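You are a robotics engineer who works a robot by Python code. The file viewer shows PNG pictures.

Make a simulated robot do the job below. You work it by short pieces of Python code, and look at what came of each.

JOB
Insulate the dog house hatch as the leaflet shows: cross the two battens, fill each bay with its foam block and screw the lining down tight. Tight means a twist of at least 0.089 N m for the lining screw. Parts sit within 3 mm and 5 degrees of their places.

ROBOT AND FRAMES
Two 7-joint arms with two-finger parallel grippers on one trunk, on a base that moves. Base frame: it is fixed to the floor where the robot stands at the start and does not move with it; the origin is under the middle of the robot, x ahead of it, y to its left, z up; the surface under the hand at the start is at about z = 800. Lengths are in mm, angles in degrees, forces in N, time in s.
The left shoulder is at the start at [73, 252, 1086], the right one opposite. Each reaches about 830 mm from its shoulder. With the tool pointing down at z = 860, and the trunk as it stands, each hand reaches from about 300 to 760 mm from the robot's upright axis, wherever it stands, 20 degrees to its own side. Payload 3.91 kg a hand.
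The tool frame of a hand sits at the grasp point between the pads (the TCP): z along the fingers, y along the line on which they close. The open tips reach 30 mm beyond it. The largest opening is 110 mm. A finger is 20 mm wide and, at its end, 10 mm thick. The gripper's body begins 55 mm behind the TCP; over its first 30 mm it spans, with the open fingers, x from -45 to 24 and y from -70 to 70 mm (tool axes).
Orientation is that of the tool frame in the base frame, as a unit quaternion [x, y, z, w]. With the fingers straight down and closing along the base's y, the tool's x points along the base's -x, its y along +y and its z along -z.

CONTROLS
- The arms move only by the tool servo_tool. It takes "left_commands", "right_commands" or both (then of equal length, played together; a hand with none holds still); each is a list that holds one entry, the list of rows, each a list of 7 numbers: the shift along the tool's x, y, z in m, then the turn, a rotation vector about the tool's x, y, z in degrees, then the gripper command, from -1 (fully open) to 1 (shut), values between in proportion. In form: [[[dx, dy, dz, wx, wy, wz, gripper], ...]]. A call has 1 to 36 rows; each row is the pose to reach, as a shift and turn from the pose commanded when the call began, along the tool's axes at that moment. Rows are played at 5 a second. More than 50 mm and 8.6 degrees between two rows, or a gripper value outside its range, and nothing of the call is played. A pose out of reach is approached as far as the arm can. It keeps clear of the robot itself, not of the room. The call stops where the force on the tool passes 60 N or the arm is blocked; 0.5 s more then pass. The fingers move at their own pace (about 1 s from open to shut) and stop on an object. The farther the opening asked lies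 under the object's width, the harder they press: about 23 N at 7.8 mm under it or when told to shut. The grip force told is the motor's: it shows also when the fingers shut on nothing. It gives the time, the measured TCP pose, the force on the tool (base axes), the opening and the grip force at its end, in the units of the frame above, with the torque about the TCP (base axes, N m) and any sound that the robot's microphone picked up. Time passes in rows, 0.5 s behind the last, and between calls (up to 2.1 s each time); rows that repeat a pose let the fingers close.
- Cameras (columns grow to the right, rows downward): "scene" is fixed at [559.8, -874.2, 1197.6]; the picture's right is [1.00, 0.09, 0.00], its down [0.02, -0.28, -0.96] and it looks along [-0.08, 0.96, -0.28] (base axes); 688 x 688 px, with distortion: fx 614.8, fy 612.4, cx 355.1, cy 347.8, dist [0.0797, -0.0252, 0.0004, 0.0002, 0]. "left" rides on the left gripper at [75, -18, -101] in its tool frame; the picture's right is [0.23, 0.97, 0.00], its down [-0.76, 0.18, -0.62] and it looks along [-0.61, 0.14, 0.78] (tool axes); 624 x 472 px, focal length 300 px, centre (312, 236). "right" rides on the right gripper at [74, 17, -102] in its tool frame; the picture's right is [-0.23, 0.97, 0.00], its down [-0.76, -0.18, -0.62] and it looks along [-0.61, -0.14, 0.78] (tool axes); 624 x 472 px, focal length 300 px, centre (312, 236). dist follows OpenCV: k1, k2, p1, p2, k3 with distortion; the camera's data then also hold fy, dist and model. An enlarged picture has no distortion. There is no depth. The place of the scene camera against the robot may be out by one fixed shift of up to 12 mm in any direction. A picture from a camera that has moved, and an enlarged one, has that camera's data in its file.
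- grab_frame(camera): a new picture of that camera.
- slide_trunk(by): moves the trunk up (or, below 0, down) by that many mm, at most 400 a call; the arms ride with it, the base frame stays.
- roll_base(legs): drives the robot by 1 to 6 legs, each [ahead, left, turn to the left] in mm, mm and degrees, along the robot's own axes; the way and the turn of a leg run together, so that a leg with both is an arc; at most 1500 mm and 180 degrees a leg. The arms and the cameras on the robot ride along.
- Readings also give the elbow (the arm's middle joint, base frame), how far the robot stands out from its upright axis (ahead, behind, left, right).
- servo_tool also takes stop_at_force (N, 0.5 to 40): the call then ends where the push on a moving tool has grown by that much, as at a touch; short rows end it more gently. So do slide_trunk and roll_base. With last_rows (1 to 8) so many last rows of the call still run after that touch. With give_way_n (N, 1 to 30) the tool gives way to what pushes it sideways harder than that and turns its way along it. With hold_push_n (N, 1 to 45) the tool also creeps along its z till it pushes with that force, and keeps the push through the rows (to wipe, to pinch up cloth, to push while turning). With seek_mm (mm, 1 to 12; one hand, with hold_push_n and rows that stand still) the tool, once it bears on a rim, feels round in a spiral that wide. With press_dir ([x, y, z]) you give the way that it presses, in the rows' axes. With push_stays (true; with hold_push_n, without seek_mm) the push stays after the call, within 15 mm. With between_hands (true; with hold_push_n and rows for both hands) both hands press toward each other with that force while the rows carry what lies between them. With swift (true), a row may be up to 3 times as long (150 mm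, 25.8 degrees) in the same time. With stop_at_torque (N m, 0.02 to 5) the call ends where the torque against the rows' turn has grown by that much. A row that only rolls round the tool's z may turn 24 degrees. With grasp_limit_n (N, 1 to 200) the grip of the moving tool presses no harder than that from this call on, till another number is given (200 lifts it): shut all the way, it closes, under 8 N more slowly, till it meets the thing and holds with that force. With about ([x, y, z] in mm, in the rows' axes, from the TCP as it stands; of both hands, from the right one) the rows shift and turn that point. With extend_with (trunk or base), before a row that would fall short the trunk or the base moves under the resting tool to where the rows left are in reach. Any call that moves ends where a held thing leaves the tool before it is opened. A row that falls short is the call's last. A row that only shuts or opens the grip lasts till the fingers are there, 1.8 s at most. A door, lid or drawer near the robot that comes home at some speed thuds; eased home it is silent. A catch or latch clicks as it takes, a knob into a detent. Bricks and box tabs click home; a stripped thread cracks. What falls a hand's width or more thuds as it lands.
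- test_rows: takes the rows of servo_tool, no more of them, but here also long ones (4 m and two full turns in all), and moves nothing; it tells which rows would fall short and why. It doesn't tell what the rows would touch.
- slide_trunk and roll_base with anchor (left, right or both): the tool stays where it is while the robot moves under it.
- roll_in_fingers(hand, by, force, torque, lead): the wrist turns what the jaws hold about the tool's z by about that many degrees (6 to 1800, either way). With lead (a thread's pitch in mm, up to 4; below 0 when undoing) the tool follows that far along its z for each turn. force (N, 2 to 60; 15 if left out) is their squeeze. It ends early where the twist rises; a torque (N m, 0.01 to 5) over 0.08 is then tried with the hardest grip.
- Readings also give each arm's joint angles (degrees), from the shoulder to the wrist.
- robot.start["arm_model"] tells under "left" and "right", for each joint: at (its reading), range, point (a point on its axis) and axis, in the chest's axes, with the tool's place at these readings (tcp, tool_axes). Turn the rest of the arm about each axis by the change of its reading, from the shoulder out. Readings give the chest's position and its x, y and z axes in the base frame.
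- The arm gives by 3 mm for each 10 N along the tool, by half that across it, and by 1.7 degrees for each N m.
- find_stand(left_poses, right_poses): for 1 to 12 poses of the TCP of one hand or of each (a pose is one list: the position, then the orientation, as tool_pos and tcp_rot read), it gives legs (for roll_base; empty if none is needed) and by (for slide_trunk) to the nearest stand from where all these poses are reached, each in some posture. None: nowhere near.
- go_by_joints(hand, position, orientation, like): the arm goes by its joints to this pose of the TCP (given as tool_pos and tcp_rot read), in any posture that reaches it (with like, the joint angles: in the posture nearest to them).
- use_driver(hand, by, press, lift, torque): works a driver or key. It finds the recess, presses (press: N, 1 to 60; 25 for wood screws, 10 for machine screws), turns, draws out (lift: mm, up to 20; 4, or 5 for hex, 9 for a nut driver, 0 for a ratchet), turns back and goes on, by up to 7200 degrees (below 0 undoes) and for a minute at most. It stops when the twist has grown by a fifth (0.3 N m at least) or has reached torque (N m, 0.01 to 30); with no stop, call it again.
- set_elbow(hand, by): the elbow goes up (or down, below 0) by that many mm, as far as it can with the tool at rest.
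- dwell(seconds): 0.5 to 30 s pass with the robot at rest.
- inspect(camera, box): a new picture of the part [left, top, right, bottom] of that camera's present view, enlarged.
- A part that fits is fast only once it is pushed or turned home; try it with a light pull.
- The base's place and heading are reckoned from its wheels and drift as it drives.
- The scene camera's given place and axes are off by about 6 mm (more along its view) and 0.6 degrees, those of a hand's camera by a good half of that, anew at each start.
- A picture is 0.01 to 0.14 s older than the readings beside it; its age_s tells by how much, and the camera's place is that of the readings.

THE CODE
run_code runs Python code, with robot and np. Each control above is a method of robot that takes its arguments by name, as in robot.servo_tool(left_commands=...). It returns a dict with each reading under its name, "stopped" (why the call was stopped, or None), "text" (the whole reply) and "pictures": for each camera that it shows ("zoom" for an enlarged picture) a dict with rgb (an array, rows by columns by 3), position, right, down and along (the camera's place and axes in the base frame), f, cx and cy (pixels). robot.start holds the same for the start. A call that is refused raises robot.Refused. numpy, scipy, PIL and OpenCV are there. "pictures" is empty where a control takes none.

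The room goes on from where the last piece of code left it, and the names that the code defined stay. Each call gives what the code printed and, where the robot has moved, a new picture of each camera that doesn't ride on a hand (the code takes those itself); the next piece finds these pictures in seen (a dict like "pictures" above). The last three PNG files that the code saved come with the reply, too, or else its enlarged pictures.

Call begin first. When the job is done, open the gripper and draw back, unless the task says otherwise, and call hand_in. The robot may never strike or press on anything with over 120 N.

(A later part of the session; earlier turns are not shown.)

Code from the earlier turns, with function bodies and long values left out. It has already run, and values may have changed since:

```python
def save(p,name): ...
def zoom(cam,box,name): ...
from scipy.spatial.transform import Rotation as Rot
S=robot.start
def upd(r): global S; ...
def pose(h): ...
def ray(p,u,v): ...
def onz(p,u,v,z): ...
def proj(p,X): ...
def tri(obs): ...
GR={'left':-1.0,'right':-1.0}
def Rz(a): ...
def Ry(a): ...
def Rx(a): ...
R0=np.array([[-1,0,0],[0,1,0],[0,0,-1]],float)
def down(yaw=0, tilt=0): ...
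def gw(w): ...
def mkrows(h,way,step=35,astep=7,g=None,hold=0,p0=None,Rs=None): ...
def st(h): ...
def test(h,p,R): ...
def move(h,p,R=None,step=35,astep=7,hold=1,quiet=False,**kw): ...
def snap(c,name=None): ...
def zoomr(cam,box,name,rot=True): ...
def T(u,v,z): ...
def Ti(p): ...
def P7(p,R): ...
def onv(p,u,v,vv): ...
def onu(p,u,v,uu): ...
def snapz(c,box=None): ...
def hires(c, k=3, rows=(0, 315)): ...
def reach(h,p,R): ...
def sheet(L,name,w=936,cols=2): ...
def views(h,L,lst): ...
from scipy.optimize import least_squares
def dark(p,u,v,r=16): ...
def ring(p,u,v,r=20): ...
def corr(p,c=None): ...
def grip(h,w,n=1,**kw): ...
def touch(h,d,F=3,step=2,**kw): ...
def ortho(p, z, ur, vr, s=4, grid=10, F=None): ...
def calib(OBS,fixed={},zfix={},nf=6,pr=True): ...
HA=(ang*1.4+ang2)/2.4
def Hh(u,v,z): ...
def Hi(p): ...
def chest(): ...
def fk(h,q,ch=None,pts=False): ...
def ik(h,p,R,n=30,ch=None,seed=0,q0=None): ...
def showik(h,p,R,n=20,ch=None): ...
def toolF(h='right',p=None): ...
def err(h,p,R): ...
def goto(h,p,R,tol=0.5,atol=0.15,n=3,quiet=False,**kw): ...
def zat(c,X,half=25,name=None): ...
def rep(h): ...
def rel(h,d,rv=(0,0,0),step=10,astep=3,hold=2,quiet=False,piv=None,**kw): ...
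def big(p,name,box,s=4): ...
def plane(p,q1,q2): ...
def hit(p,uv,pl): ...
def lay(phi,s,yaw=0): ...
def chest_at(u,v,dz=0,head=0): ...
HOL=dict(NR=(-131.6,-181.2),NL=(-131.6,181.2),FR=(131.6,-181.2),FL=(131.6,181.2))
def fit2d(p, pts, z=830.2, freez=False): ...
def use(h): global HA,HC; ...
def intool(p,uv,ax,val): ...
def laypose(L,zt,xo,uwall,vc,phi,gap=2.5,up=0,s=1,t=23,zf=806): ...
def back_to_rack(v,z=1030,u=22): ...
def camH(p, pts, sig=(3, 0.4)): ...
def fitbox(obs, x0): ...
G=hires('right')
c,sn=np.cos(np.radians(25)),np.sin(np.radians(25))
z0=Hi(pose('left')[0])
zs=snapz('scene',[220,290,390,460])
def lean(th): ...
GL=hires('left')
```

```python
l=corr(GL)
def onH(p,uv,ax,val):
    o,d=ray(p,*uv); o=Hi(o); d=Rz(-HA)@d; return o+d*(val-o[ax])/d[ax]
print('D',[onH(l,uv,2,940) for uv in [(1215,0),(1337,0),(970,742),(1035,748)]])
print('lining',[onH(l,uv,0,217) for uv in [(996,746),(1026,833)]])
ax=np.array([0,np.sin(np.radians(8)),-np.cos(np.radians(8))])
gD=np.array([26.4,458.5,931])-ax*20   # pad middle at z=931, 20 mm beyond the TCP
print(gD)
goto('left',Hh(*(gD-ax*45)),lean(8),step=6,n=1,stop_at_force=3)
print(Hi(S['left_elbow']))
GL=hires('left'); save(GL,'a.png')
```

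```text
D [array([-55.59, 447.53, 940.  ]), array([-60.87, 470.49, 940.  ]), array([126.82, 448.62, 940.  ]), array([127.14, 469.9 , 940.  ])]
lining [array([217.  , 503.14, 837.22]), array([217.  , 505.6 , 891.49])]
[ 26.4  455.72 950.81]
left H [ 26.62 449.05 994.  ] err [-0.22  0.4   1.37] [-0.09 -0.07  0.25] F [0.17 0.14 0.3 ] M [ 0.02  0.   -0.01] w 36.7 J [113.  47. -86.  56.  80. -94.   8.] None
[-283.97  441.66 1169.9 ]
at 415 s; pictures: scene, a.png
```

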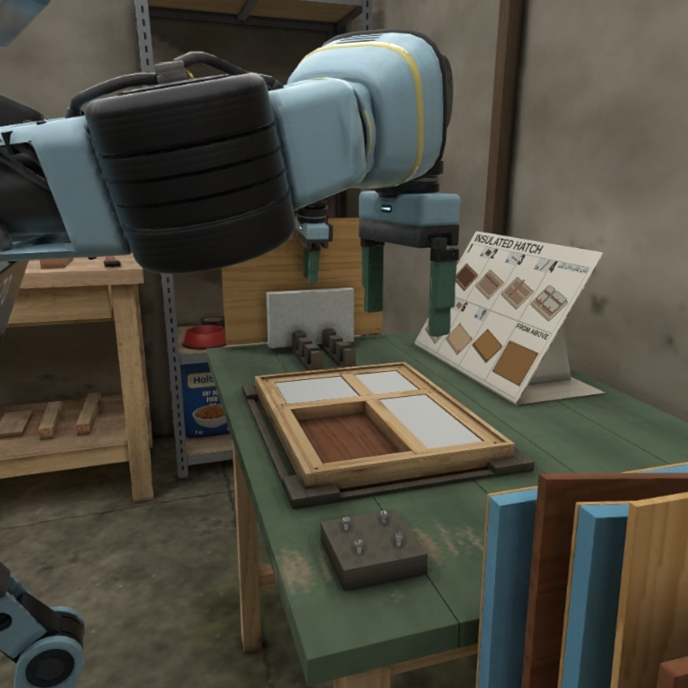

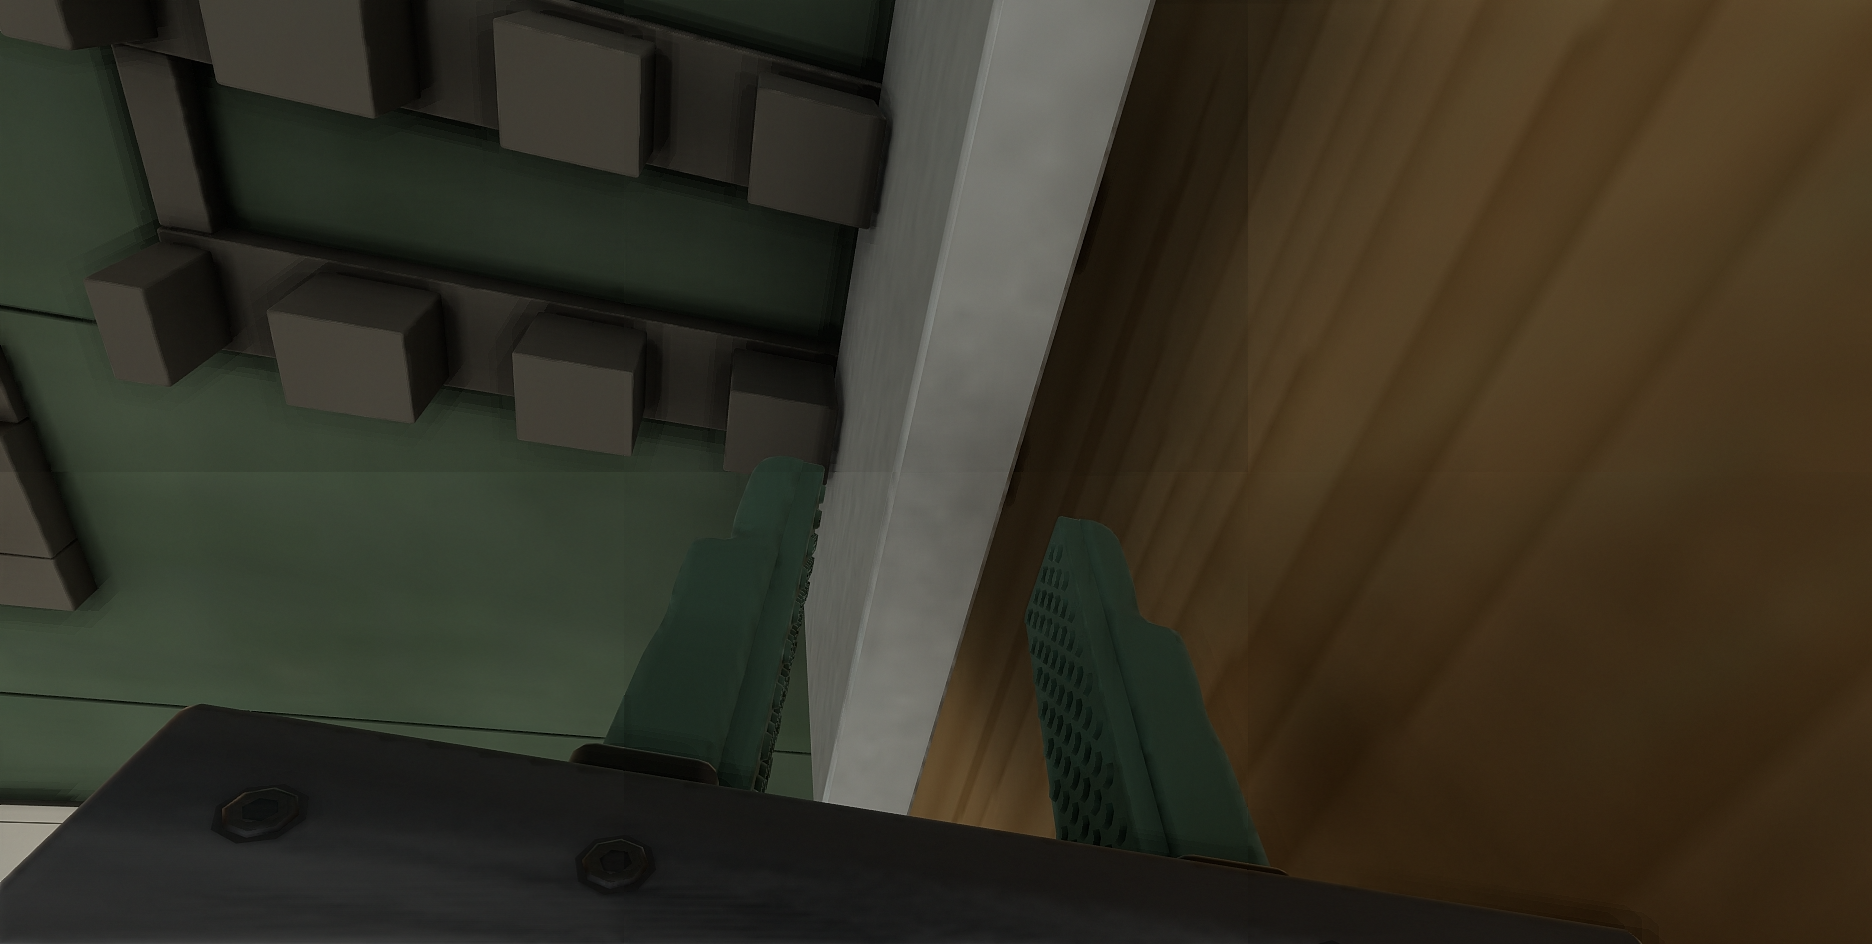

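```python
l=corr(GL); print('D',[onH(l,uv,2,940) for uv in [(995,0),(1156,0),(824,800),(908,815)]])
goto('left',Hh(*(gD+[0,-1.5,0])),lean(8),step=3,n=1,stop_at_force=3)
grip('left',-1,5,grasp_limit_n=5); rep('left')
GL=hires('left'); save(GL,'a.png')
```

```text
D [array([-44.87, 449.33, 940.  ]), array([-50.  , 471.87, 940.  ]), array([113.02, 449.34, 940.  ]), array([116.61, 471.25, 940.  ])]
left H [ 24.83 455.64 949.7 ] err [ 1.57 -1.42  1.11] [ 0.02 -0.09  0.25] F [-0.16  0.62  0.5 ] M [-0.01 -0.01  0.  ] w 36.7 J [108.  47. -85.  54.  79. -90.   8.] None
left pos [349.8 490.2 949.9] z [-0.05  0.13 -0.99] y [-0.4   0.91  0.14] F [0.1, 0.0, 0.2] M [-0.03, -0.05, 0.01] w 24.2 gf 5.3 J [107.8, 46.8, -85.2, 54.5, 78.6, -89.5, 7.5] stop None
left H [ 24.84 455.41 949.9 ] z [ 0.    0.14 -0.99] yaw -0.25 F [ 0.09 -0.04  0.2 ] M [-0.05 -0.03  0.01] w 24.2 gf 5.3 J [108.  47. -85.  54.  79. -90.   8.] None
at 422 s; pictures: scene, a.png
```

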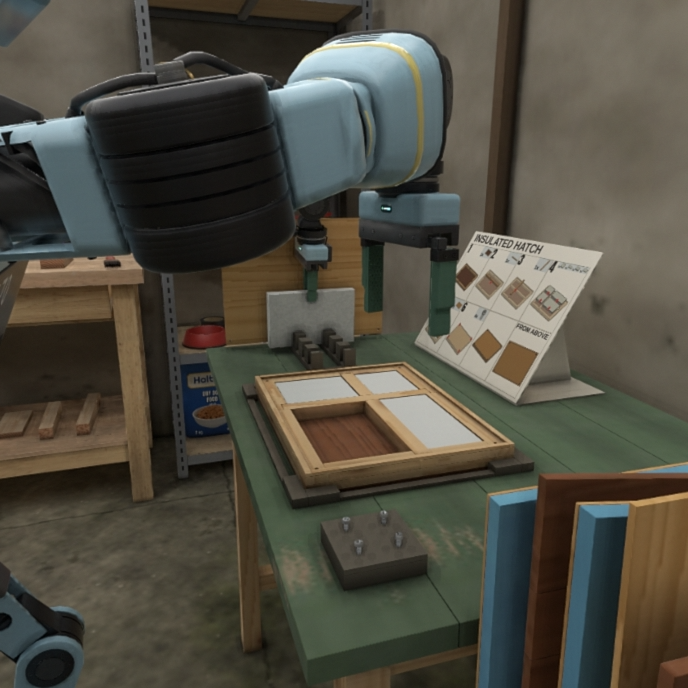

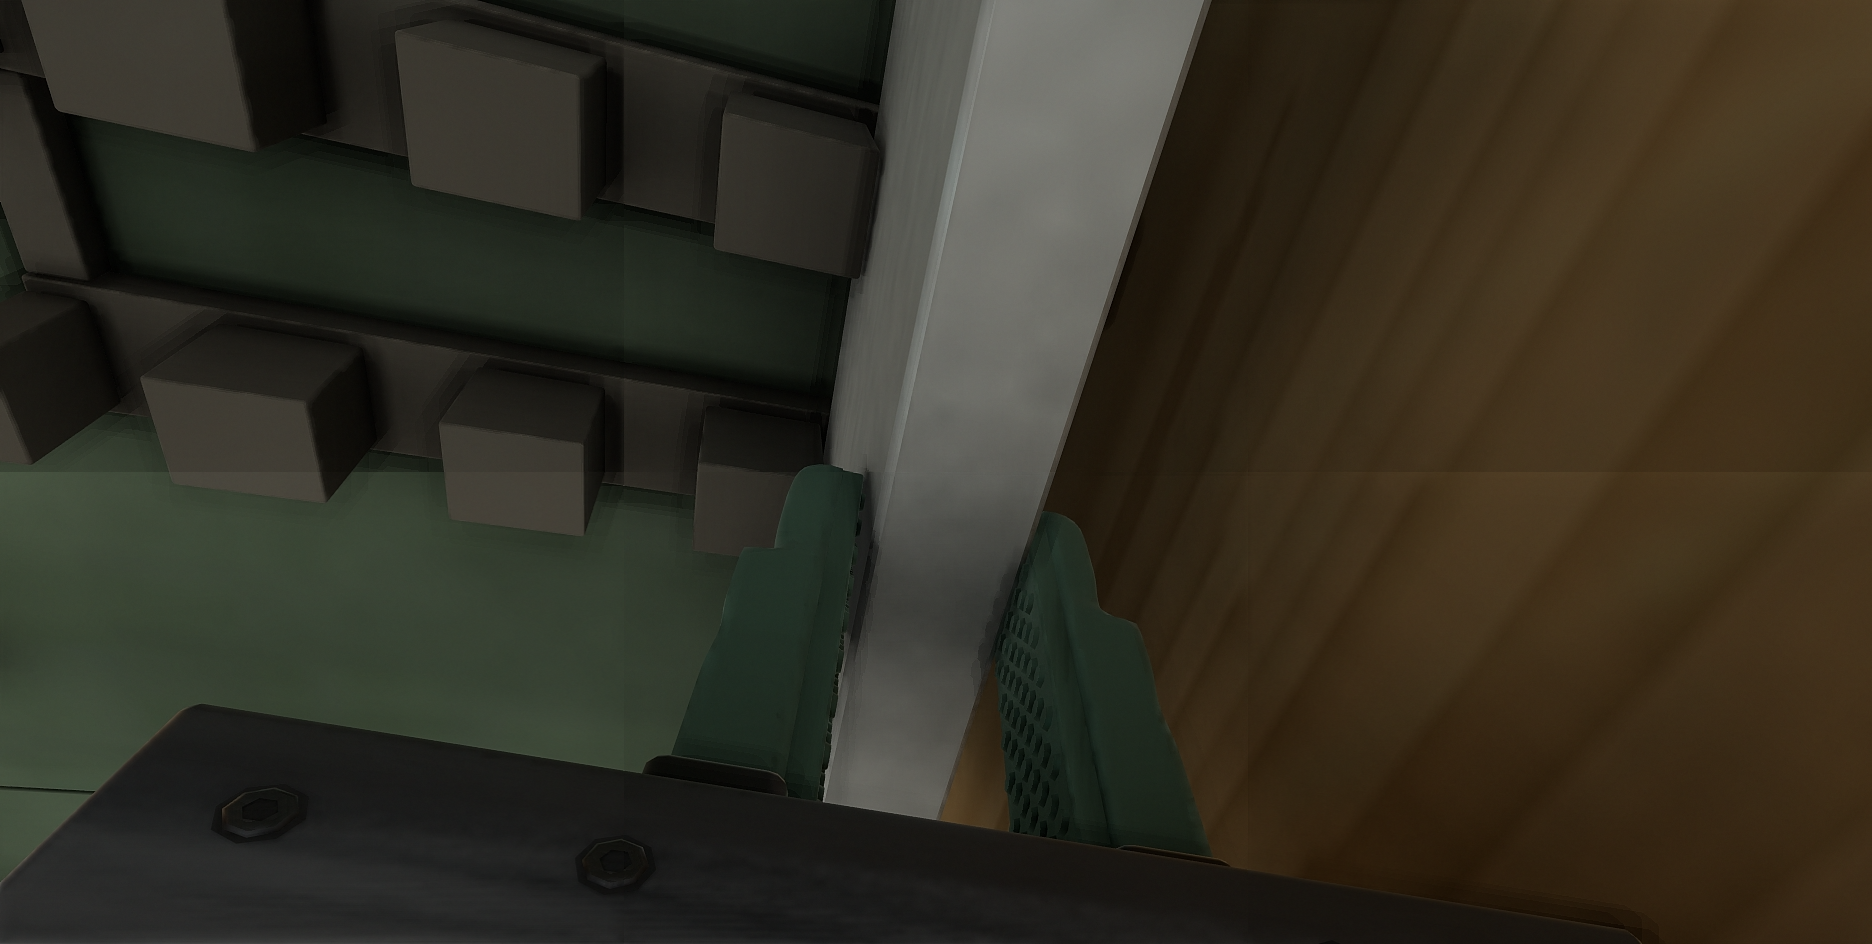

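```python
rel('left',[0,-6,12],step=1.5,stop_at_force=4)
rel('left',[0,-8,10],step=1.5,stop_at_force=4)
grip('left',-1,3,grasp_limit_n=12); rep('left')
rel('left',[0,-6,30],step=3,stop_at_force=4)
GL=hires('left'); save(GL,'a.png')
zs=snapz('scene',[220,220,390,390]); save(zs,'b.png')
```

```text
left H [ 25.81 450.18 961.1 ] z [-0.    0.14 -0.99] yaw -0.25 F [ 0.2  -0.53 -2.  ] M [-0.06  0.04 -0.02] w 23.1 gf 3.8 J [109.  47. -85.  56.  79. -91.   8.] None
  >> ["stopped in row 7 (left hand): the force on the tool changed by as much as was asked; the commanded pose now lies on the row's line, as far along as the tool got"]
left H [ 26.71 447.26 966.2 ] z [ 0.    0.14 -0.99] yaw -0.25 F [0.74 2.41 1.9 ] M [ 0.08 -0.01 -0.05] w 23.0 gf 6.4 J [109.  47. -84.  56.  78. -92.   9.] stopped in row 7 (left hand): the force on the tool changed by as much as was asked; the commanded pose now lies on the row's line, as far along as the tool got
left pos [354.9 483.3 966.1] z [-0.06  0.13 -0.99] y [-0.4   0.91  0.14] F [-1.7, 1.9, 2.5] M [0.06, 0.05, -0.05] w 22.6 gf 10.2 J [109.0, 46.8, -84.5, 56.2, 78.2, -91.6, 8.9] stop None
left H [ 26.72 447.04 966.1 ] z [-0.    0.14 -0.99] yaw -0.25 F [-0.79  2.43  2.5 ] M [ 0.08  0.02 -0.05] w 22.6 gf 10.2 J [109.  47. -84.  56.  78. -92.   9.] None
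  >> ["stopped in row 3 (left hand): the force on the tool changed by as much as was asked; the commanded pose now lies on the row's line, as far along as the tool got"]
left H [ 26.8  447.22 966.3 ] z [-0.    0.14 -0.99] yaw -0.36 F [ 0.71  1.11 -0.1 ] M [-0.08  0.07 -0.09] w 22.6 gf 10.2 J [109.  47. -84.  56.  78. -92.   9.] stopped in row 3 (left hand): the force on the tool changed by as much as was asked; the commanded pose now lies on the row's line, as far along as the tool got
at 428 s; pictures: scene, a.png, b.png
```

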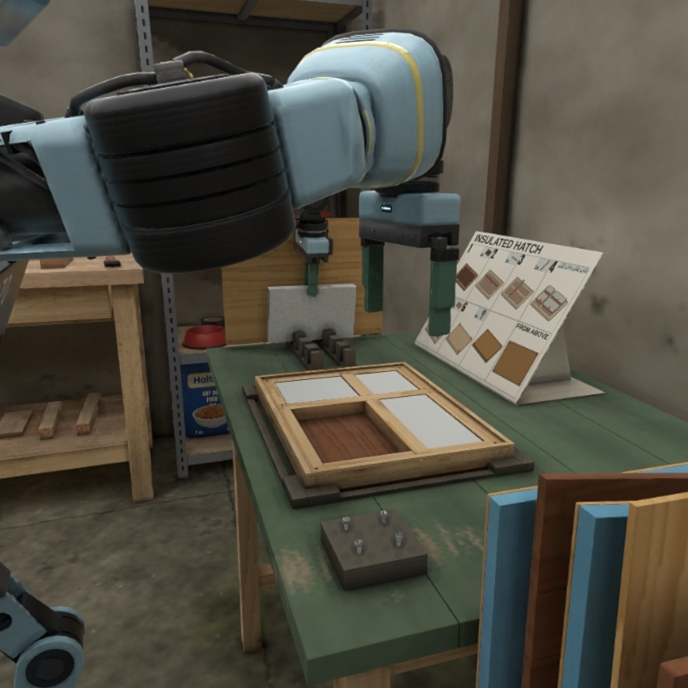

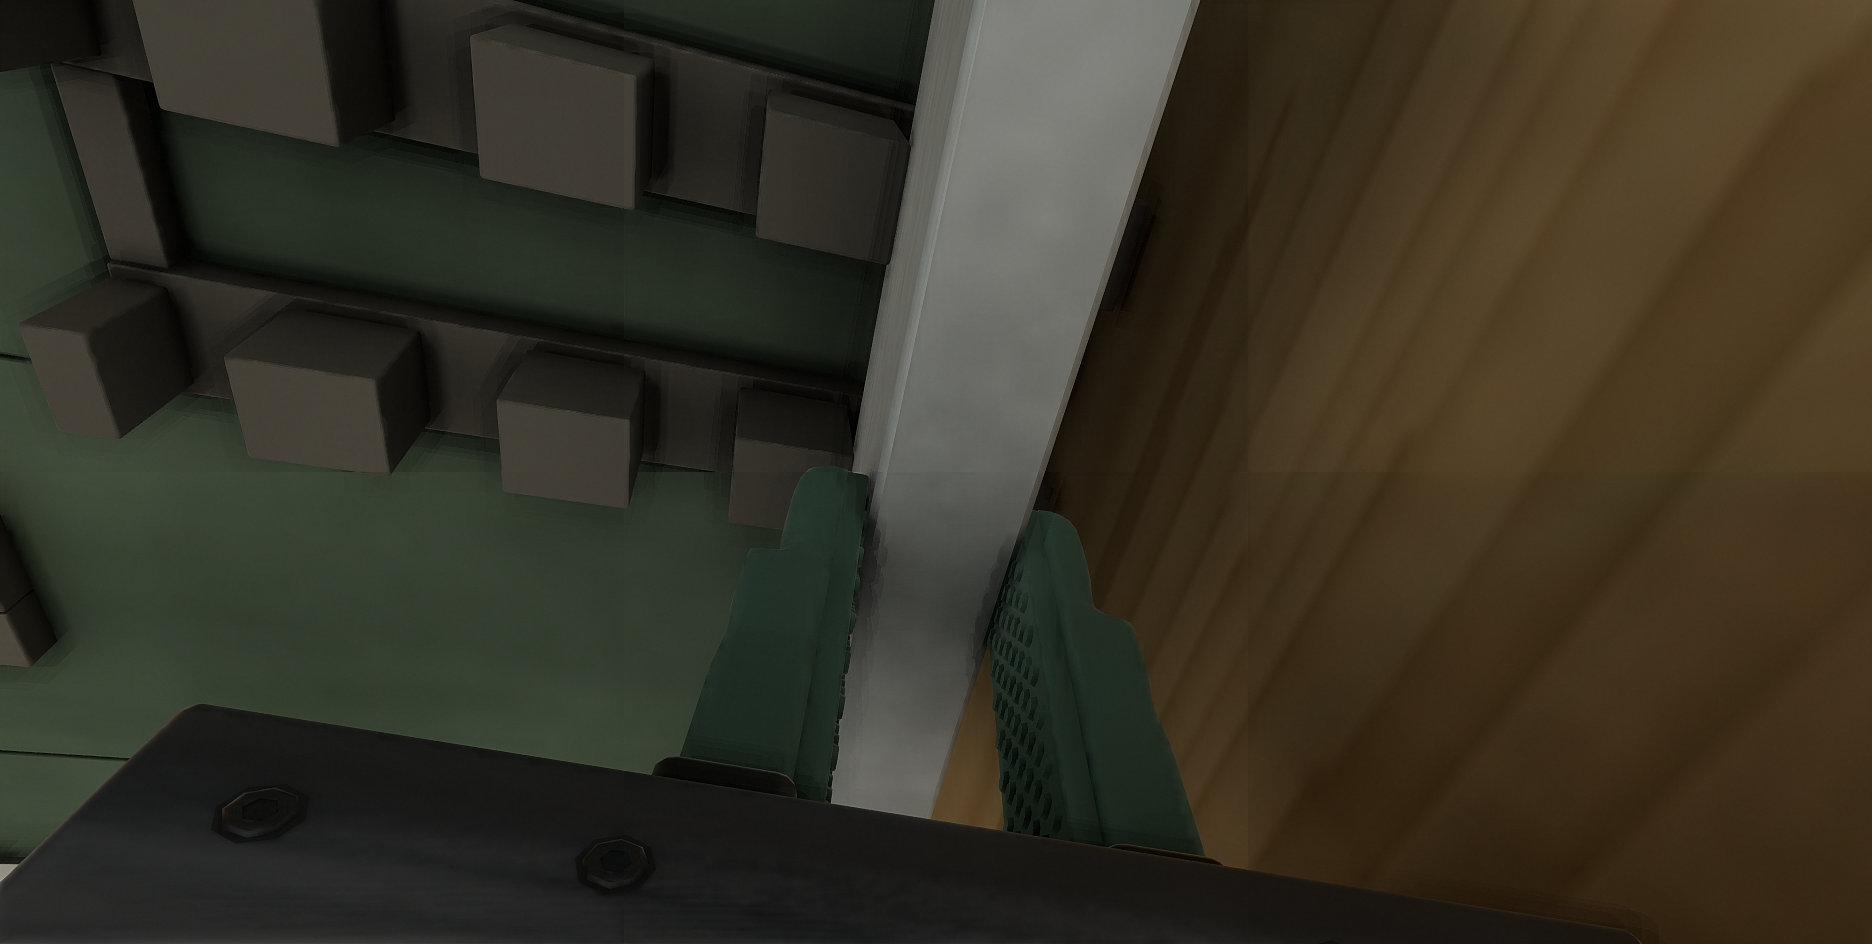

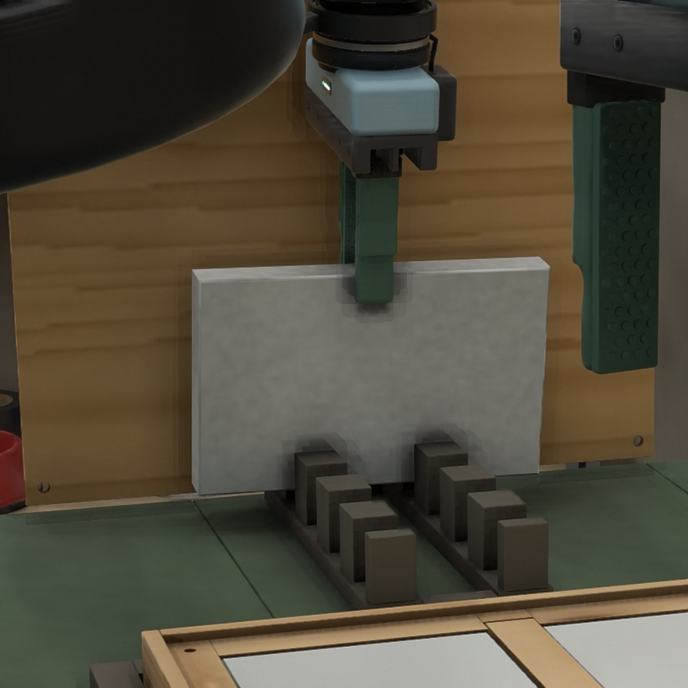

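```python
p,R=pose('left')
rel('left',[0,2,0],[-3.5,0,0],piv=p+R[:,2]*22,astep=0.7,stop_at_force=4)
rel('left',[0,-1,28],step=1.5,stop_at_force=4)
zs=snapz('scene',[220,220,390,390]); save(zs,'b.png')
```

```text
left H [ 25.96 450.76 966.8 ] z [ 0.01  0.08 -1.  ] yaw -0.40 F [0.63 1.91 0.7 ] M [ 0.14  0.06 -0.04] w 22.4 gf 10.7 J [108.  47. -83.  54.  80. -91.   6.] None
left H [ 25.9  449.15 994.7 ] z [ 0.01  0.08 -1.  ] yaw -0.40 F [-0.04  0.89  0.2 ] M [-0.03 -0.03  0.04] w 22.4 gf 9.7 J [111.  47. -82.  55.  80. -94.   6.] None
at 434 s; pictures: scene, b.png
```

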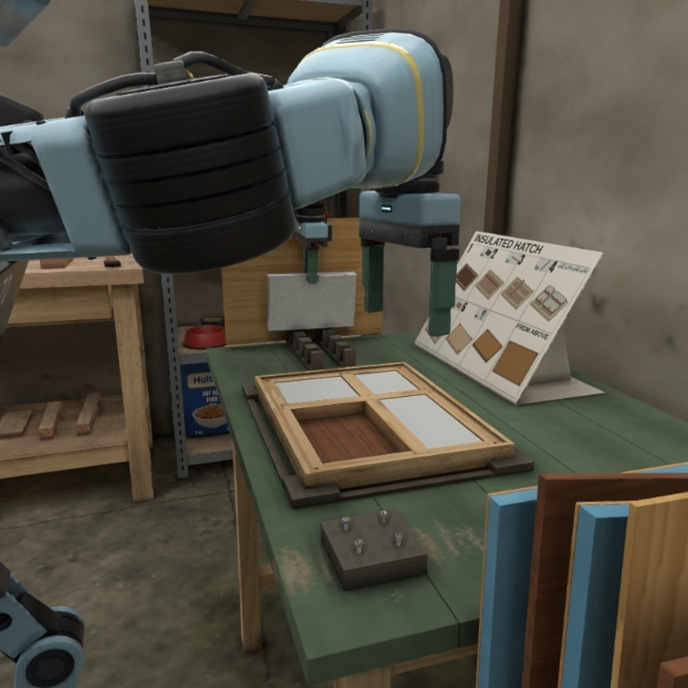

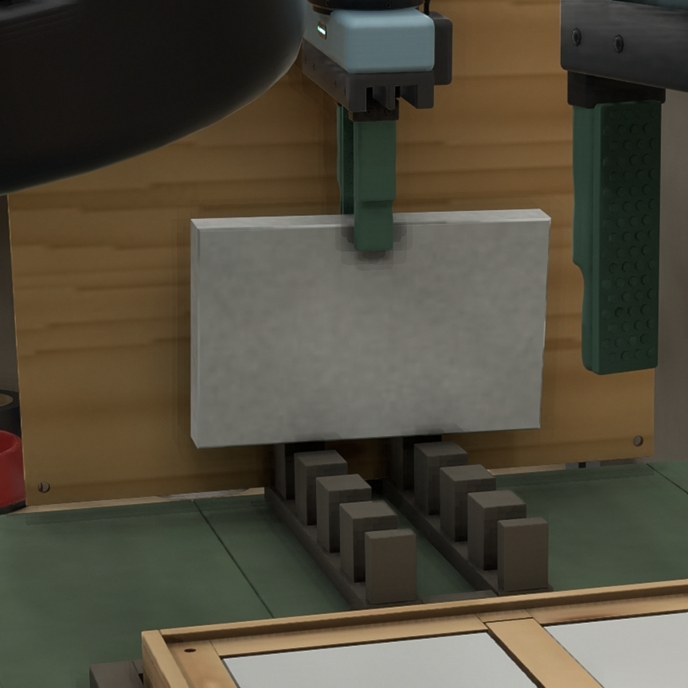

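```python
rel('left',[0,-25,25],step=8,stop_at_force=5)
move('left',Hh(10,300,1040),down(HA),quiet=True,step=20)
move('left',Hh(-20,200,1045),down(HA-25),quiet=True,step=25,astep=5)
move('left',Hh(-60,100,1035),down(HA-90),quiet=True,astep=5); rep('left')
ztD=16
pm,Rm=laypose(125,ztD,0,30,20,50,up=80)
print(reach('left',pm,Rm)); move('left',pm,Rm,quiet=True,astep=4,step=25); rep('left')
pD,RD=laypose(125,ztD,-1.5,8.5,-68.5,25,up=65,gap=4)
ok,tx=reach('left',pD,RD); print(tx,Hi(pD))
if ok:
    move('left',pD,RD,quiet=True,astep=4,step=20); rep('left')
    pD,RD=laypose(125,ztD,-1.5,8.5,-68.5,25,up=32,gap=4)
    goto('left',pD,RD,n=1,step=8,stop_at_force=4)
```

```text
left H [  27.61  424.56 1019.  ] z [ 0.01  0.08 -1.  ] yaw -0.40 F [ 0.   0.  -0.8] M [ 0.03 -0.    0.  ] w 22.4 gf 11.0 J [113.  46. -81.  58.  80. -98.  10.] None
left H [ -59.05  100.32 1035.5 ] z [ 0.  0. -1.] yaw -90.27 F [ 0.6  -0.37  0.2 ] M [ 0.02 -0.01  0.  ] w 22.4 gf 10.5 J [ 112.   29.  -79.   92.   89. -101.  -28.] None
(True, 'every row is in reach')
left H [ -74.19   19.55 1002.3 ] z [ 0.64 -0.   -0.77] yaw -90.02 F [ 0.1   0.72 -0.1 ] M [ 0.05 -0.02  0.02] w 22.4 gf 10.2 J [110.  24. -91. 116.  47. -91.   2.] None
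every row is in reach [-128.15  -67.    941.01]
left H [-127.56  -67.83  940.5 ] z [ 0.9  -0.   -0.43] yaw -90.02 F [-1.28  0.57 -0.1 ] M [ 0.04 -0.01  0.  ] w 22.4 gf 9.7 J [ 102.    5. -108.  114.   12. -105.   22.] None
left H [-129.72  -66.77  908.4 ] err [ 1.57 -0.23 -0.39] [-0.07 -0.02  0.09] F [-0.05  0.13 -0.7 ] M [ 0.01  0.03 -0.01] w 22.4 J [ 100.    4. -112.  112.    9. -104.   24.] None
at 450 s; pictures: scene
```

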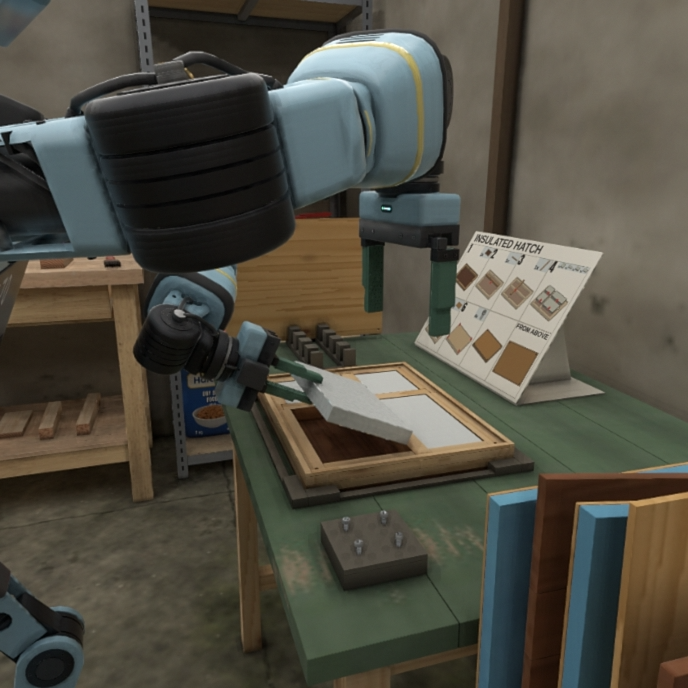

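```python
use('right')
po,Ro=Hh(-50,-215,1030),down(HA+25,5)
ok,tx=reach('right',po,Ro); print(tx)
if ok: move('right',po,Ro,quiet=True,hold=2); rep('right')
G=hires('right'); save(G,'a.png')
use('left'); GL=hires('left'); save(GL,'b.png')
```

```text
every row is in reach
right H [ -49.85 -216.35 1030.2 ] z [-0.08 -0.04 -1.  ] yaw 25.05 F [-0.05 -0.63  0.1 ] M [ 0.    0.   -0.02] w 109.9 gf 0.0 J [ 115.   33.  -84.   88.  -86.  101. -149.] None
at 451 s; pictures: scene, a.png, b.png
```

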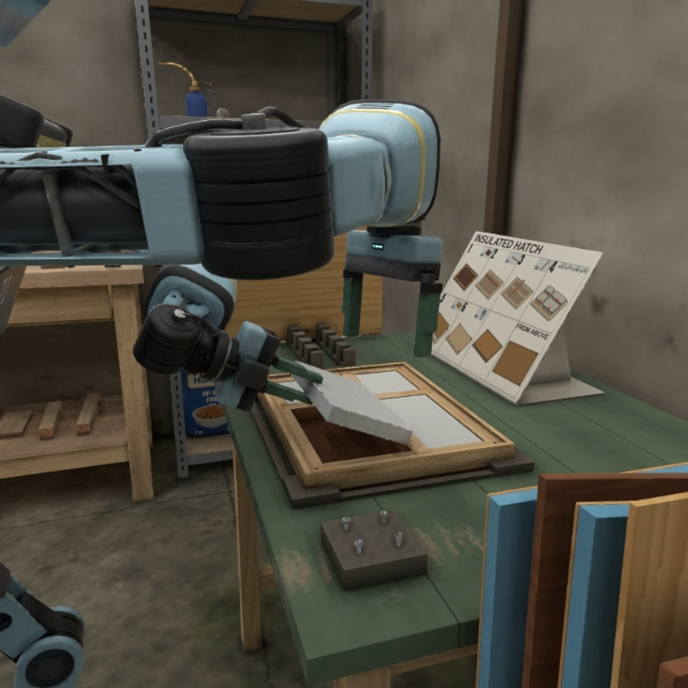

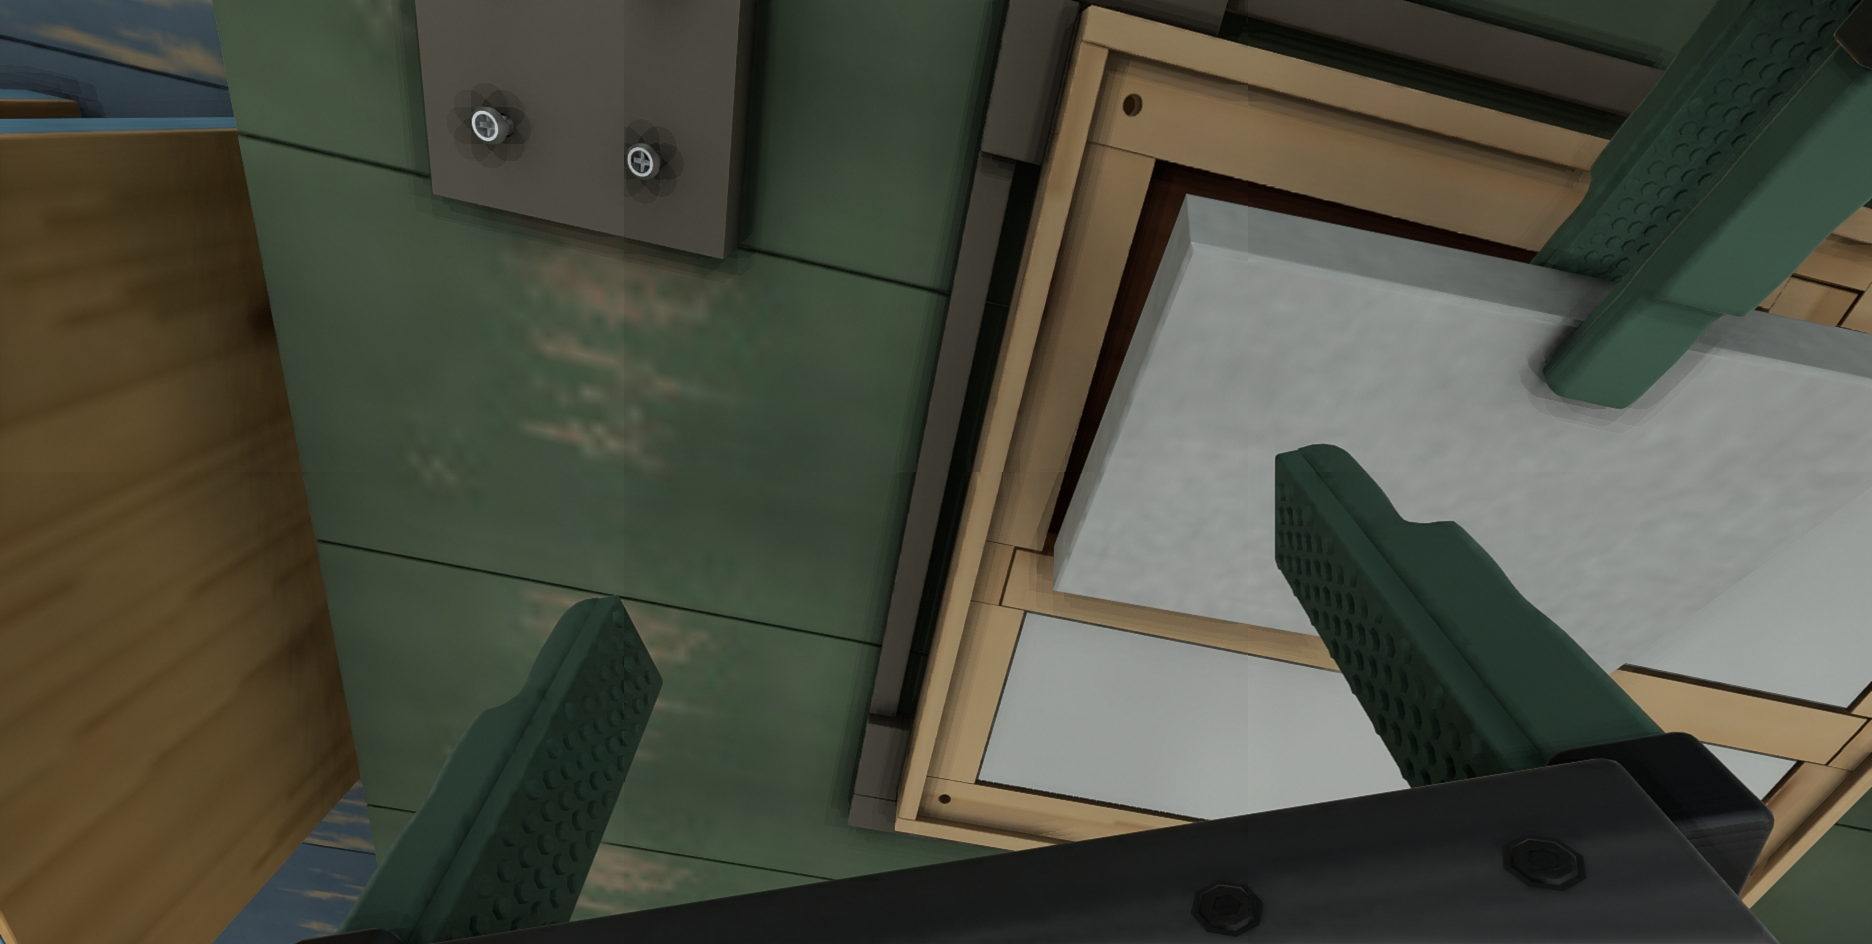

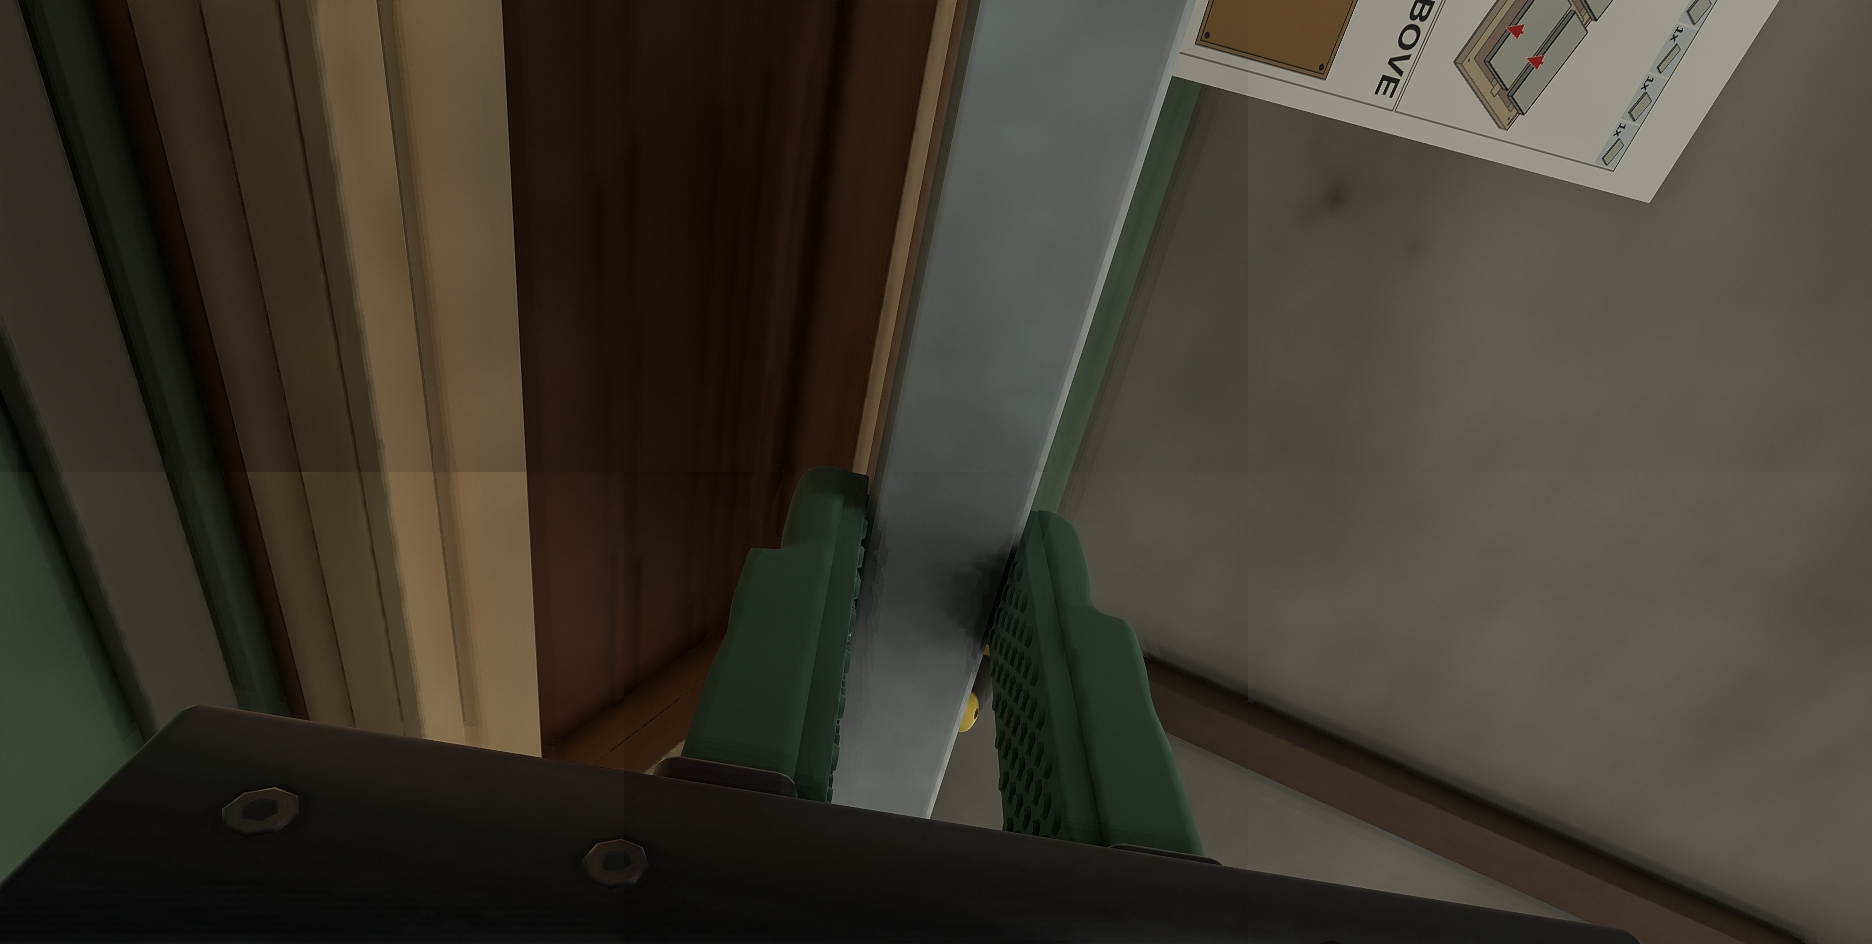

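```python
def fitbox(obs,x0,lines=[],sa=1.0,sp=5):
    def P(x,m): return x[:3]+Rot.from_euler('xyz',x[3:],degrees=True).as_matrix()@np.array(m,float)
    def res(x):
        r=[proj(w,P(x,m))[0]-px for w,m,px in obs]
        for w,m1,m2,px in lines:
            a=proj(w,P(x,m1))[0]; b=proj(w,P(x,m2))[0]; d=(b-a)/np.linalg.norm(b-a); e=np.array(px)-a
            r.append([d[0]*e[1]-d[1]*e[0]])
        return np.r_[np.concatenate(r)/1.5,(x[3:]-x0[3:])/sa,(x[:3]-x0[:3])/sp]
    s=least_squares(res,np.array(x0,float)); print('pose',s.x,'res',s.fun[:-6]*1.5)
    return lambda m:P(s.x,m)
wr=camH(G,[(HOL['NR'],dark(G,1132,104)),(HOL['FR'],dark(G,944,798)),((-120,-170),(1156,158)),((8,-170),(1041,550)),((8,170),(1847,711)),((120,-170),(975,783))])
use('left')
x0=np.array([-6,-68.5,838,0,25,0.])
Pb=fitbox([(wr,(-125,-100,1),(1186,194)),(wr,(-125,-100,22),(1191,242)),(wr,(0,-100,1),(1054,545)),(wr,(0,-100,22),(1053,590))],x0,
  [(wr,(-125,-100,1),(-125,100,1),(1872,333)),(wr,(-125,-100,22),(-125,100,22),(1872,378)),(wr,(0,-100,22),(0,100,22),(1310,635)),(wr,(0,100,22),(-125,100,22),(1618,668))])
for m in [(0,-100,0),(0,100,0),(0,-100,23),(0,100,23),(-125,-100,0),(-125,100,0)]: print(m,Pb(m))
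```

```text
right corr [-0.55 -3.56  0.9   0.23  0.17 -0.27] res [-0.96 -1.53  0.28 -0.8  -0.51  0.62  1.17  1.13 -0.17  1.2   0.38 -0.49]
pose [ -4.   -69.03 843.84   0.56  24.43   1.98] res [ 0.15 -0.74  0.07  0.25  0.29  0.29 -0.27  0.5  -0.07 -0.45  0.63  0.45]
(0, -100, 0) [  -0.94 -168.97  842.96]
(0, 100, 0) [ -7.06  30.92 844.73]
(0, -100, 23) [   8.58 -168.87  863.9 ]
(0, 100, 23) [  2.46  31.03 865.67]
(-125, -100, 0) [-114.68 -172.91  894.66]
(-125, 100, 0) [-120.79   26.98  896.44]
at 451 s; pictures: none, as the robot has not moved
```

```python
rel('left',[-1,0,-5],[-0.4,0,-2.0],piv=Hh(-4,-69,840),astep=0.5,stop_at_force=4)
G=hires('right'); save(G,'a.png')
```

```text
left H [-130.58  -63.77  903.9 ] z [ 0.91 -0.03 -0.42] yaw -91.86 F [ 0.16  0.37 -0.6 ] M [0.   0.   0.03] w 22.4 gf 10.4 J [ 100.    5. -113.  113.    8. -102.   24.] None
at 452 s; pictures: scene, a.png
```

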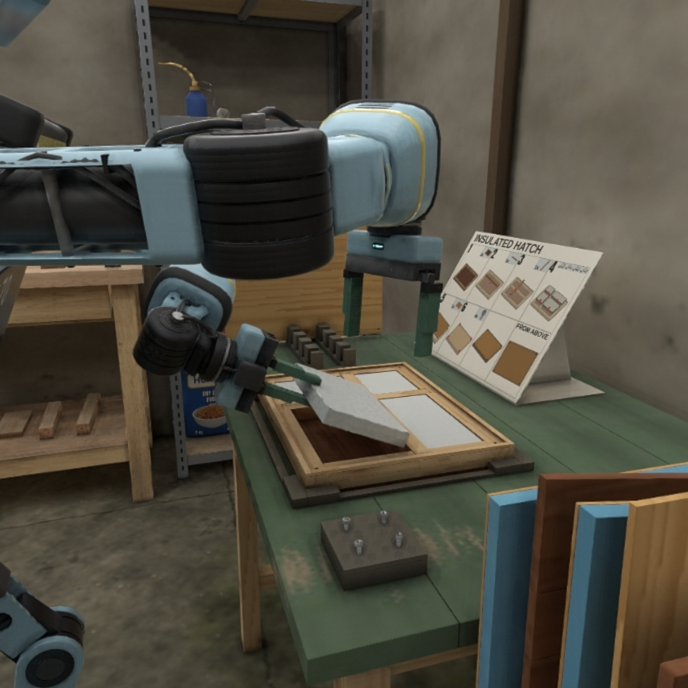

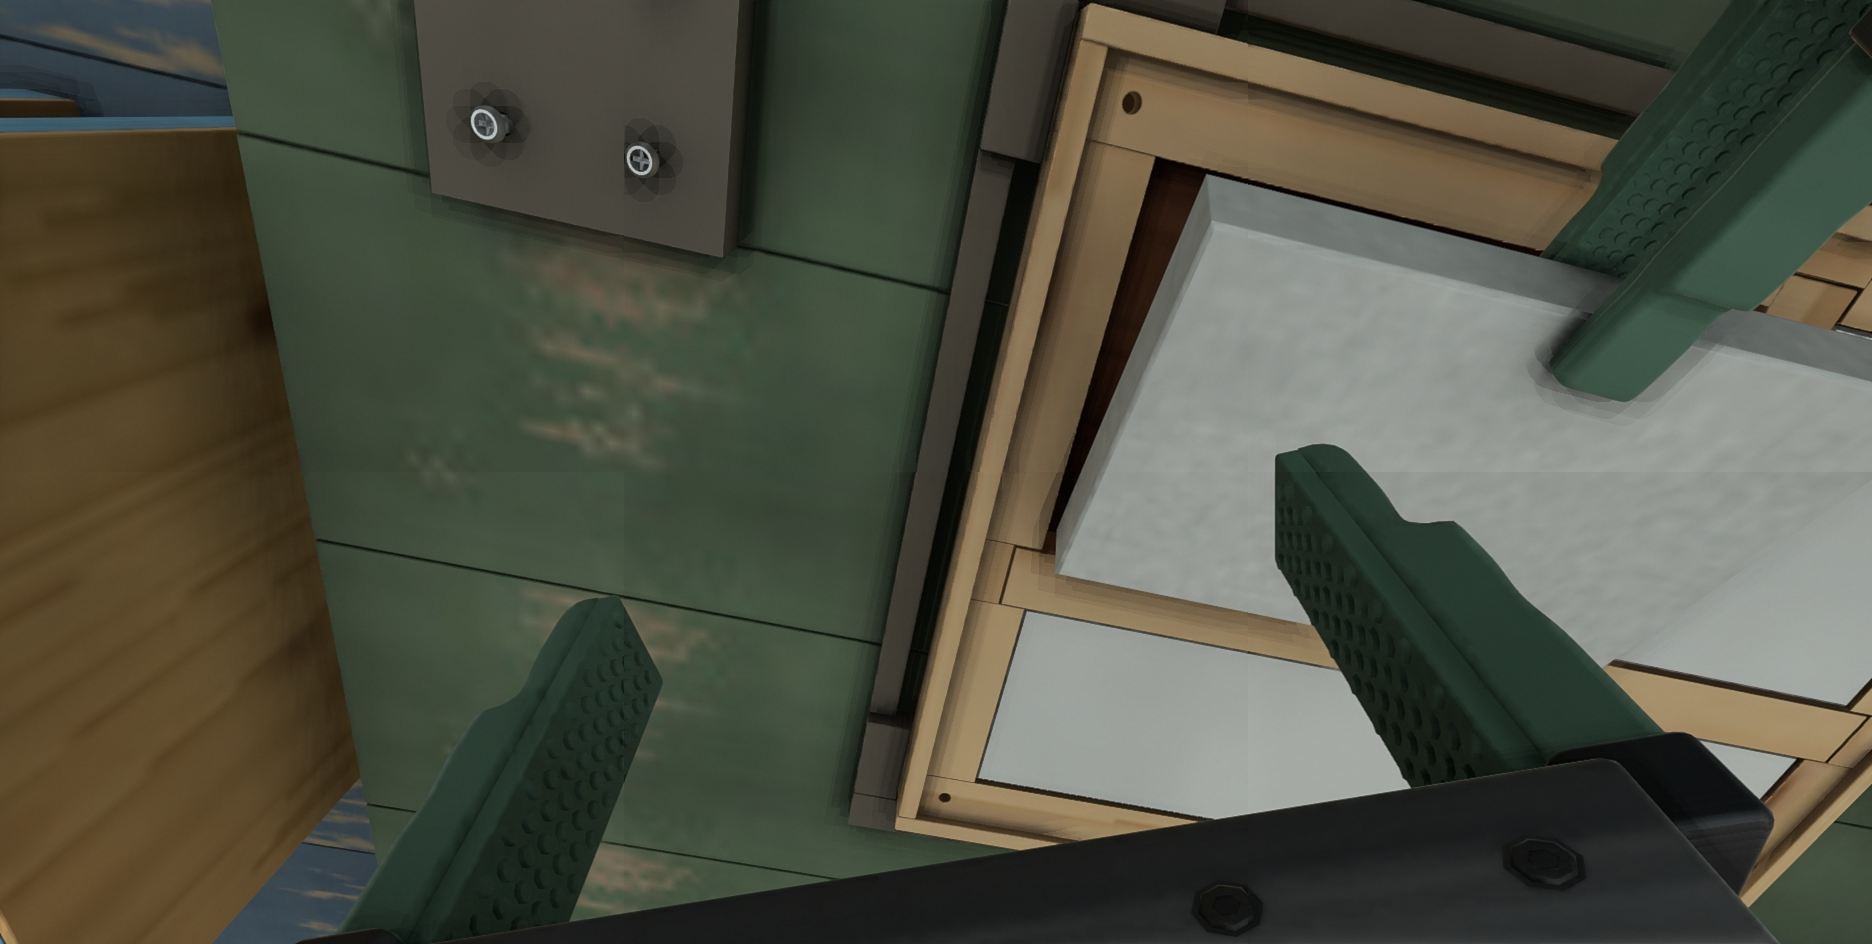

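```python
wr=camH(G,[(HOL['NR'],dark(G,1132,103)),(HOL['FR'],dark(G,944,797)),((-120,-170),(1155,157)),((8,-170),(1041,549)),((8,170),(1847,710)),((120,-170),(975,782))])
use('left')
x0=np.array([-5,-68.5,835,0,25,0.])
Pb=fitbox([(wr,(-125,-100,1),(1207,174)),(wr,(-125,-100,22),(1213,220)),(wr,(0,-100,1),(1056,531)),(wr,(0,-100,22),(1055,573))],x0,
  [(wr,(-125,-100,1),(-125,100,1),(1872,339)),(wr,(-125,-100,22),(-125,100,22),(1872,382)),(wr,(0,-100,22),(0,100,22),(1303,624)),(wr,(0,100,22),(-125,100,22),(1608,665))],sp=2)
for m in [(0,-100,0),(0,100,0),(0,-100,23),(0,100,23),(-125,-100,0),(-125,100,0)]: print(m,Pb(m))
```

```text
right corr [-0.6  -3.26  1.    0.17  0.15 -0.26] res [-0.93 -0.9   0.16 -0.46 -0.11  0.16  0.82  0.96 -0.09  0.93  0.2  -0.61]
pose [ -4.62 -68.57 839.41   0.06  24.01  -0.23] res [-0.12 -0.38 -0.46  0.37  1.18 -1.29  0.43  0.86 -0.71  0.22  0.04  0.91]
(0, -100, 0) [  -5.06 -168.57  839.32]
(0, 100, 0) [ -4.19  31.43 839.5 ]
(0, -100, 23) [   4.3  -168.63  860.33]
(0, 100, 23) [  5.17  31.37 860.51]
(-125, -100, 0) [-119.24 -168.12  890.18]
(-125, 100, 0) [-118.37   31.88  890.35]
at 452 s; pictures: none, as the robot has not moved
```

```python
r=rel('left',[0,-0.3,-36],step=1.0,stop_at_force=3)
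G=hires('right'); save(G,'a.png')
zs=snapz('scene',[220,320,430,530]); save(zs,'b.png')
```

```text
Traceback (most recent call last):
  File "code88", line 1, in <module>
    r=rel('left',[0,-0.3,-36],step=1.0,stop_at_force=3)
  File "code30", line 13, in rel
    assert len(rows)-hold<=36
           ^^^^^^^^^^^^^^^^^^
AssertionError
at 452 s; pictures: none, as the robot has not moved
```

```python
r=rel('left',[0,-0.3,-36],step=1.1,stop_at_force=3)
G=hires('right'); save(G,'a.png')
zs=snapz('scene',[220,320,430,530]); save(zs,'b.png')
```

```text
>> ["stopped in row 14 (left hand): the force on the tool changed by as much as was asked; the commanded pose now lies on the row's line, as far along as the tool got"]
left H [-129.69  -62.74  892.8 ] z [ 0.91 -0.04 -0.41] yaw -92.27 F [-1.77 -1.29  1.8 ] M [ 0.08 -0.12 -0.07] w 22.8 gf 10.3 J [  98.    5. -114.  112.    6. -101.   25.] stopped in row 14 (left hand): the force on the tool changed by as much as was asked; the commanded pose now lies on the row's line, as far along as the tool got
at 456 s; pictures: scene, a.png, b.png
```

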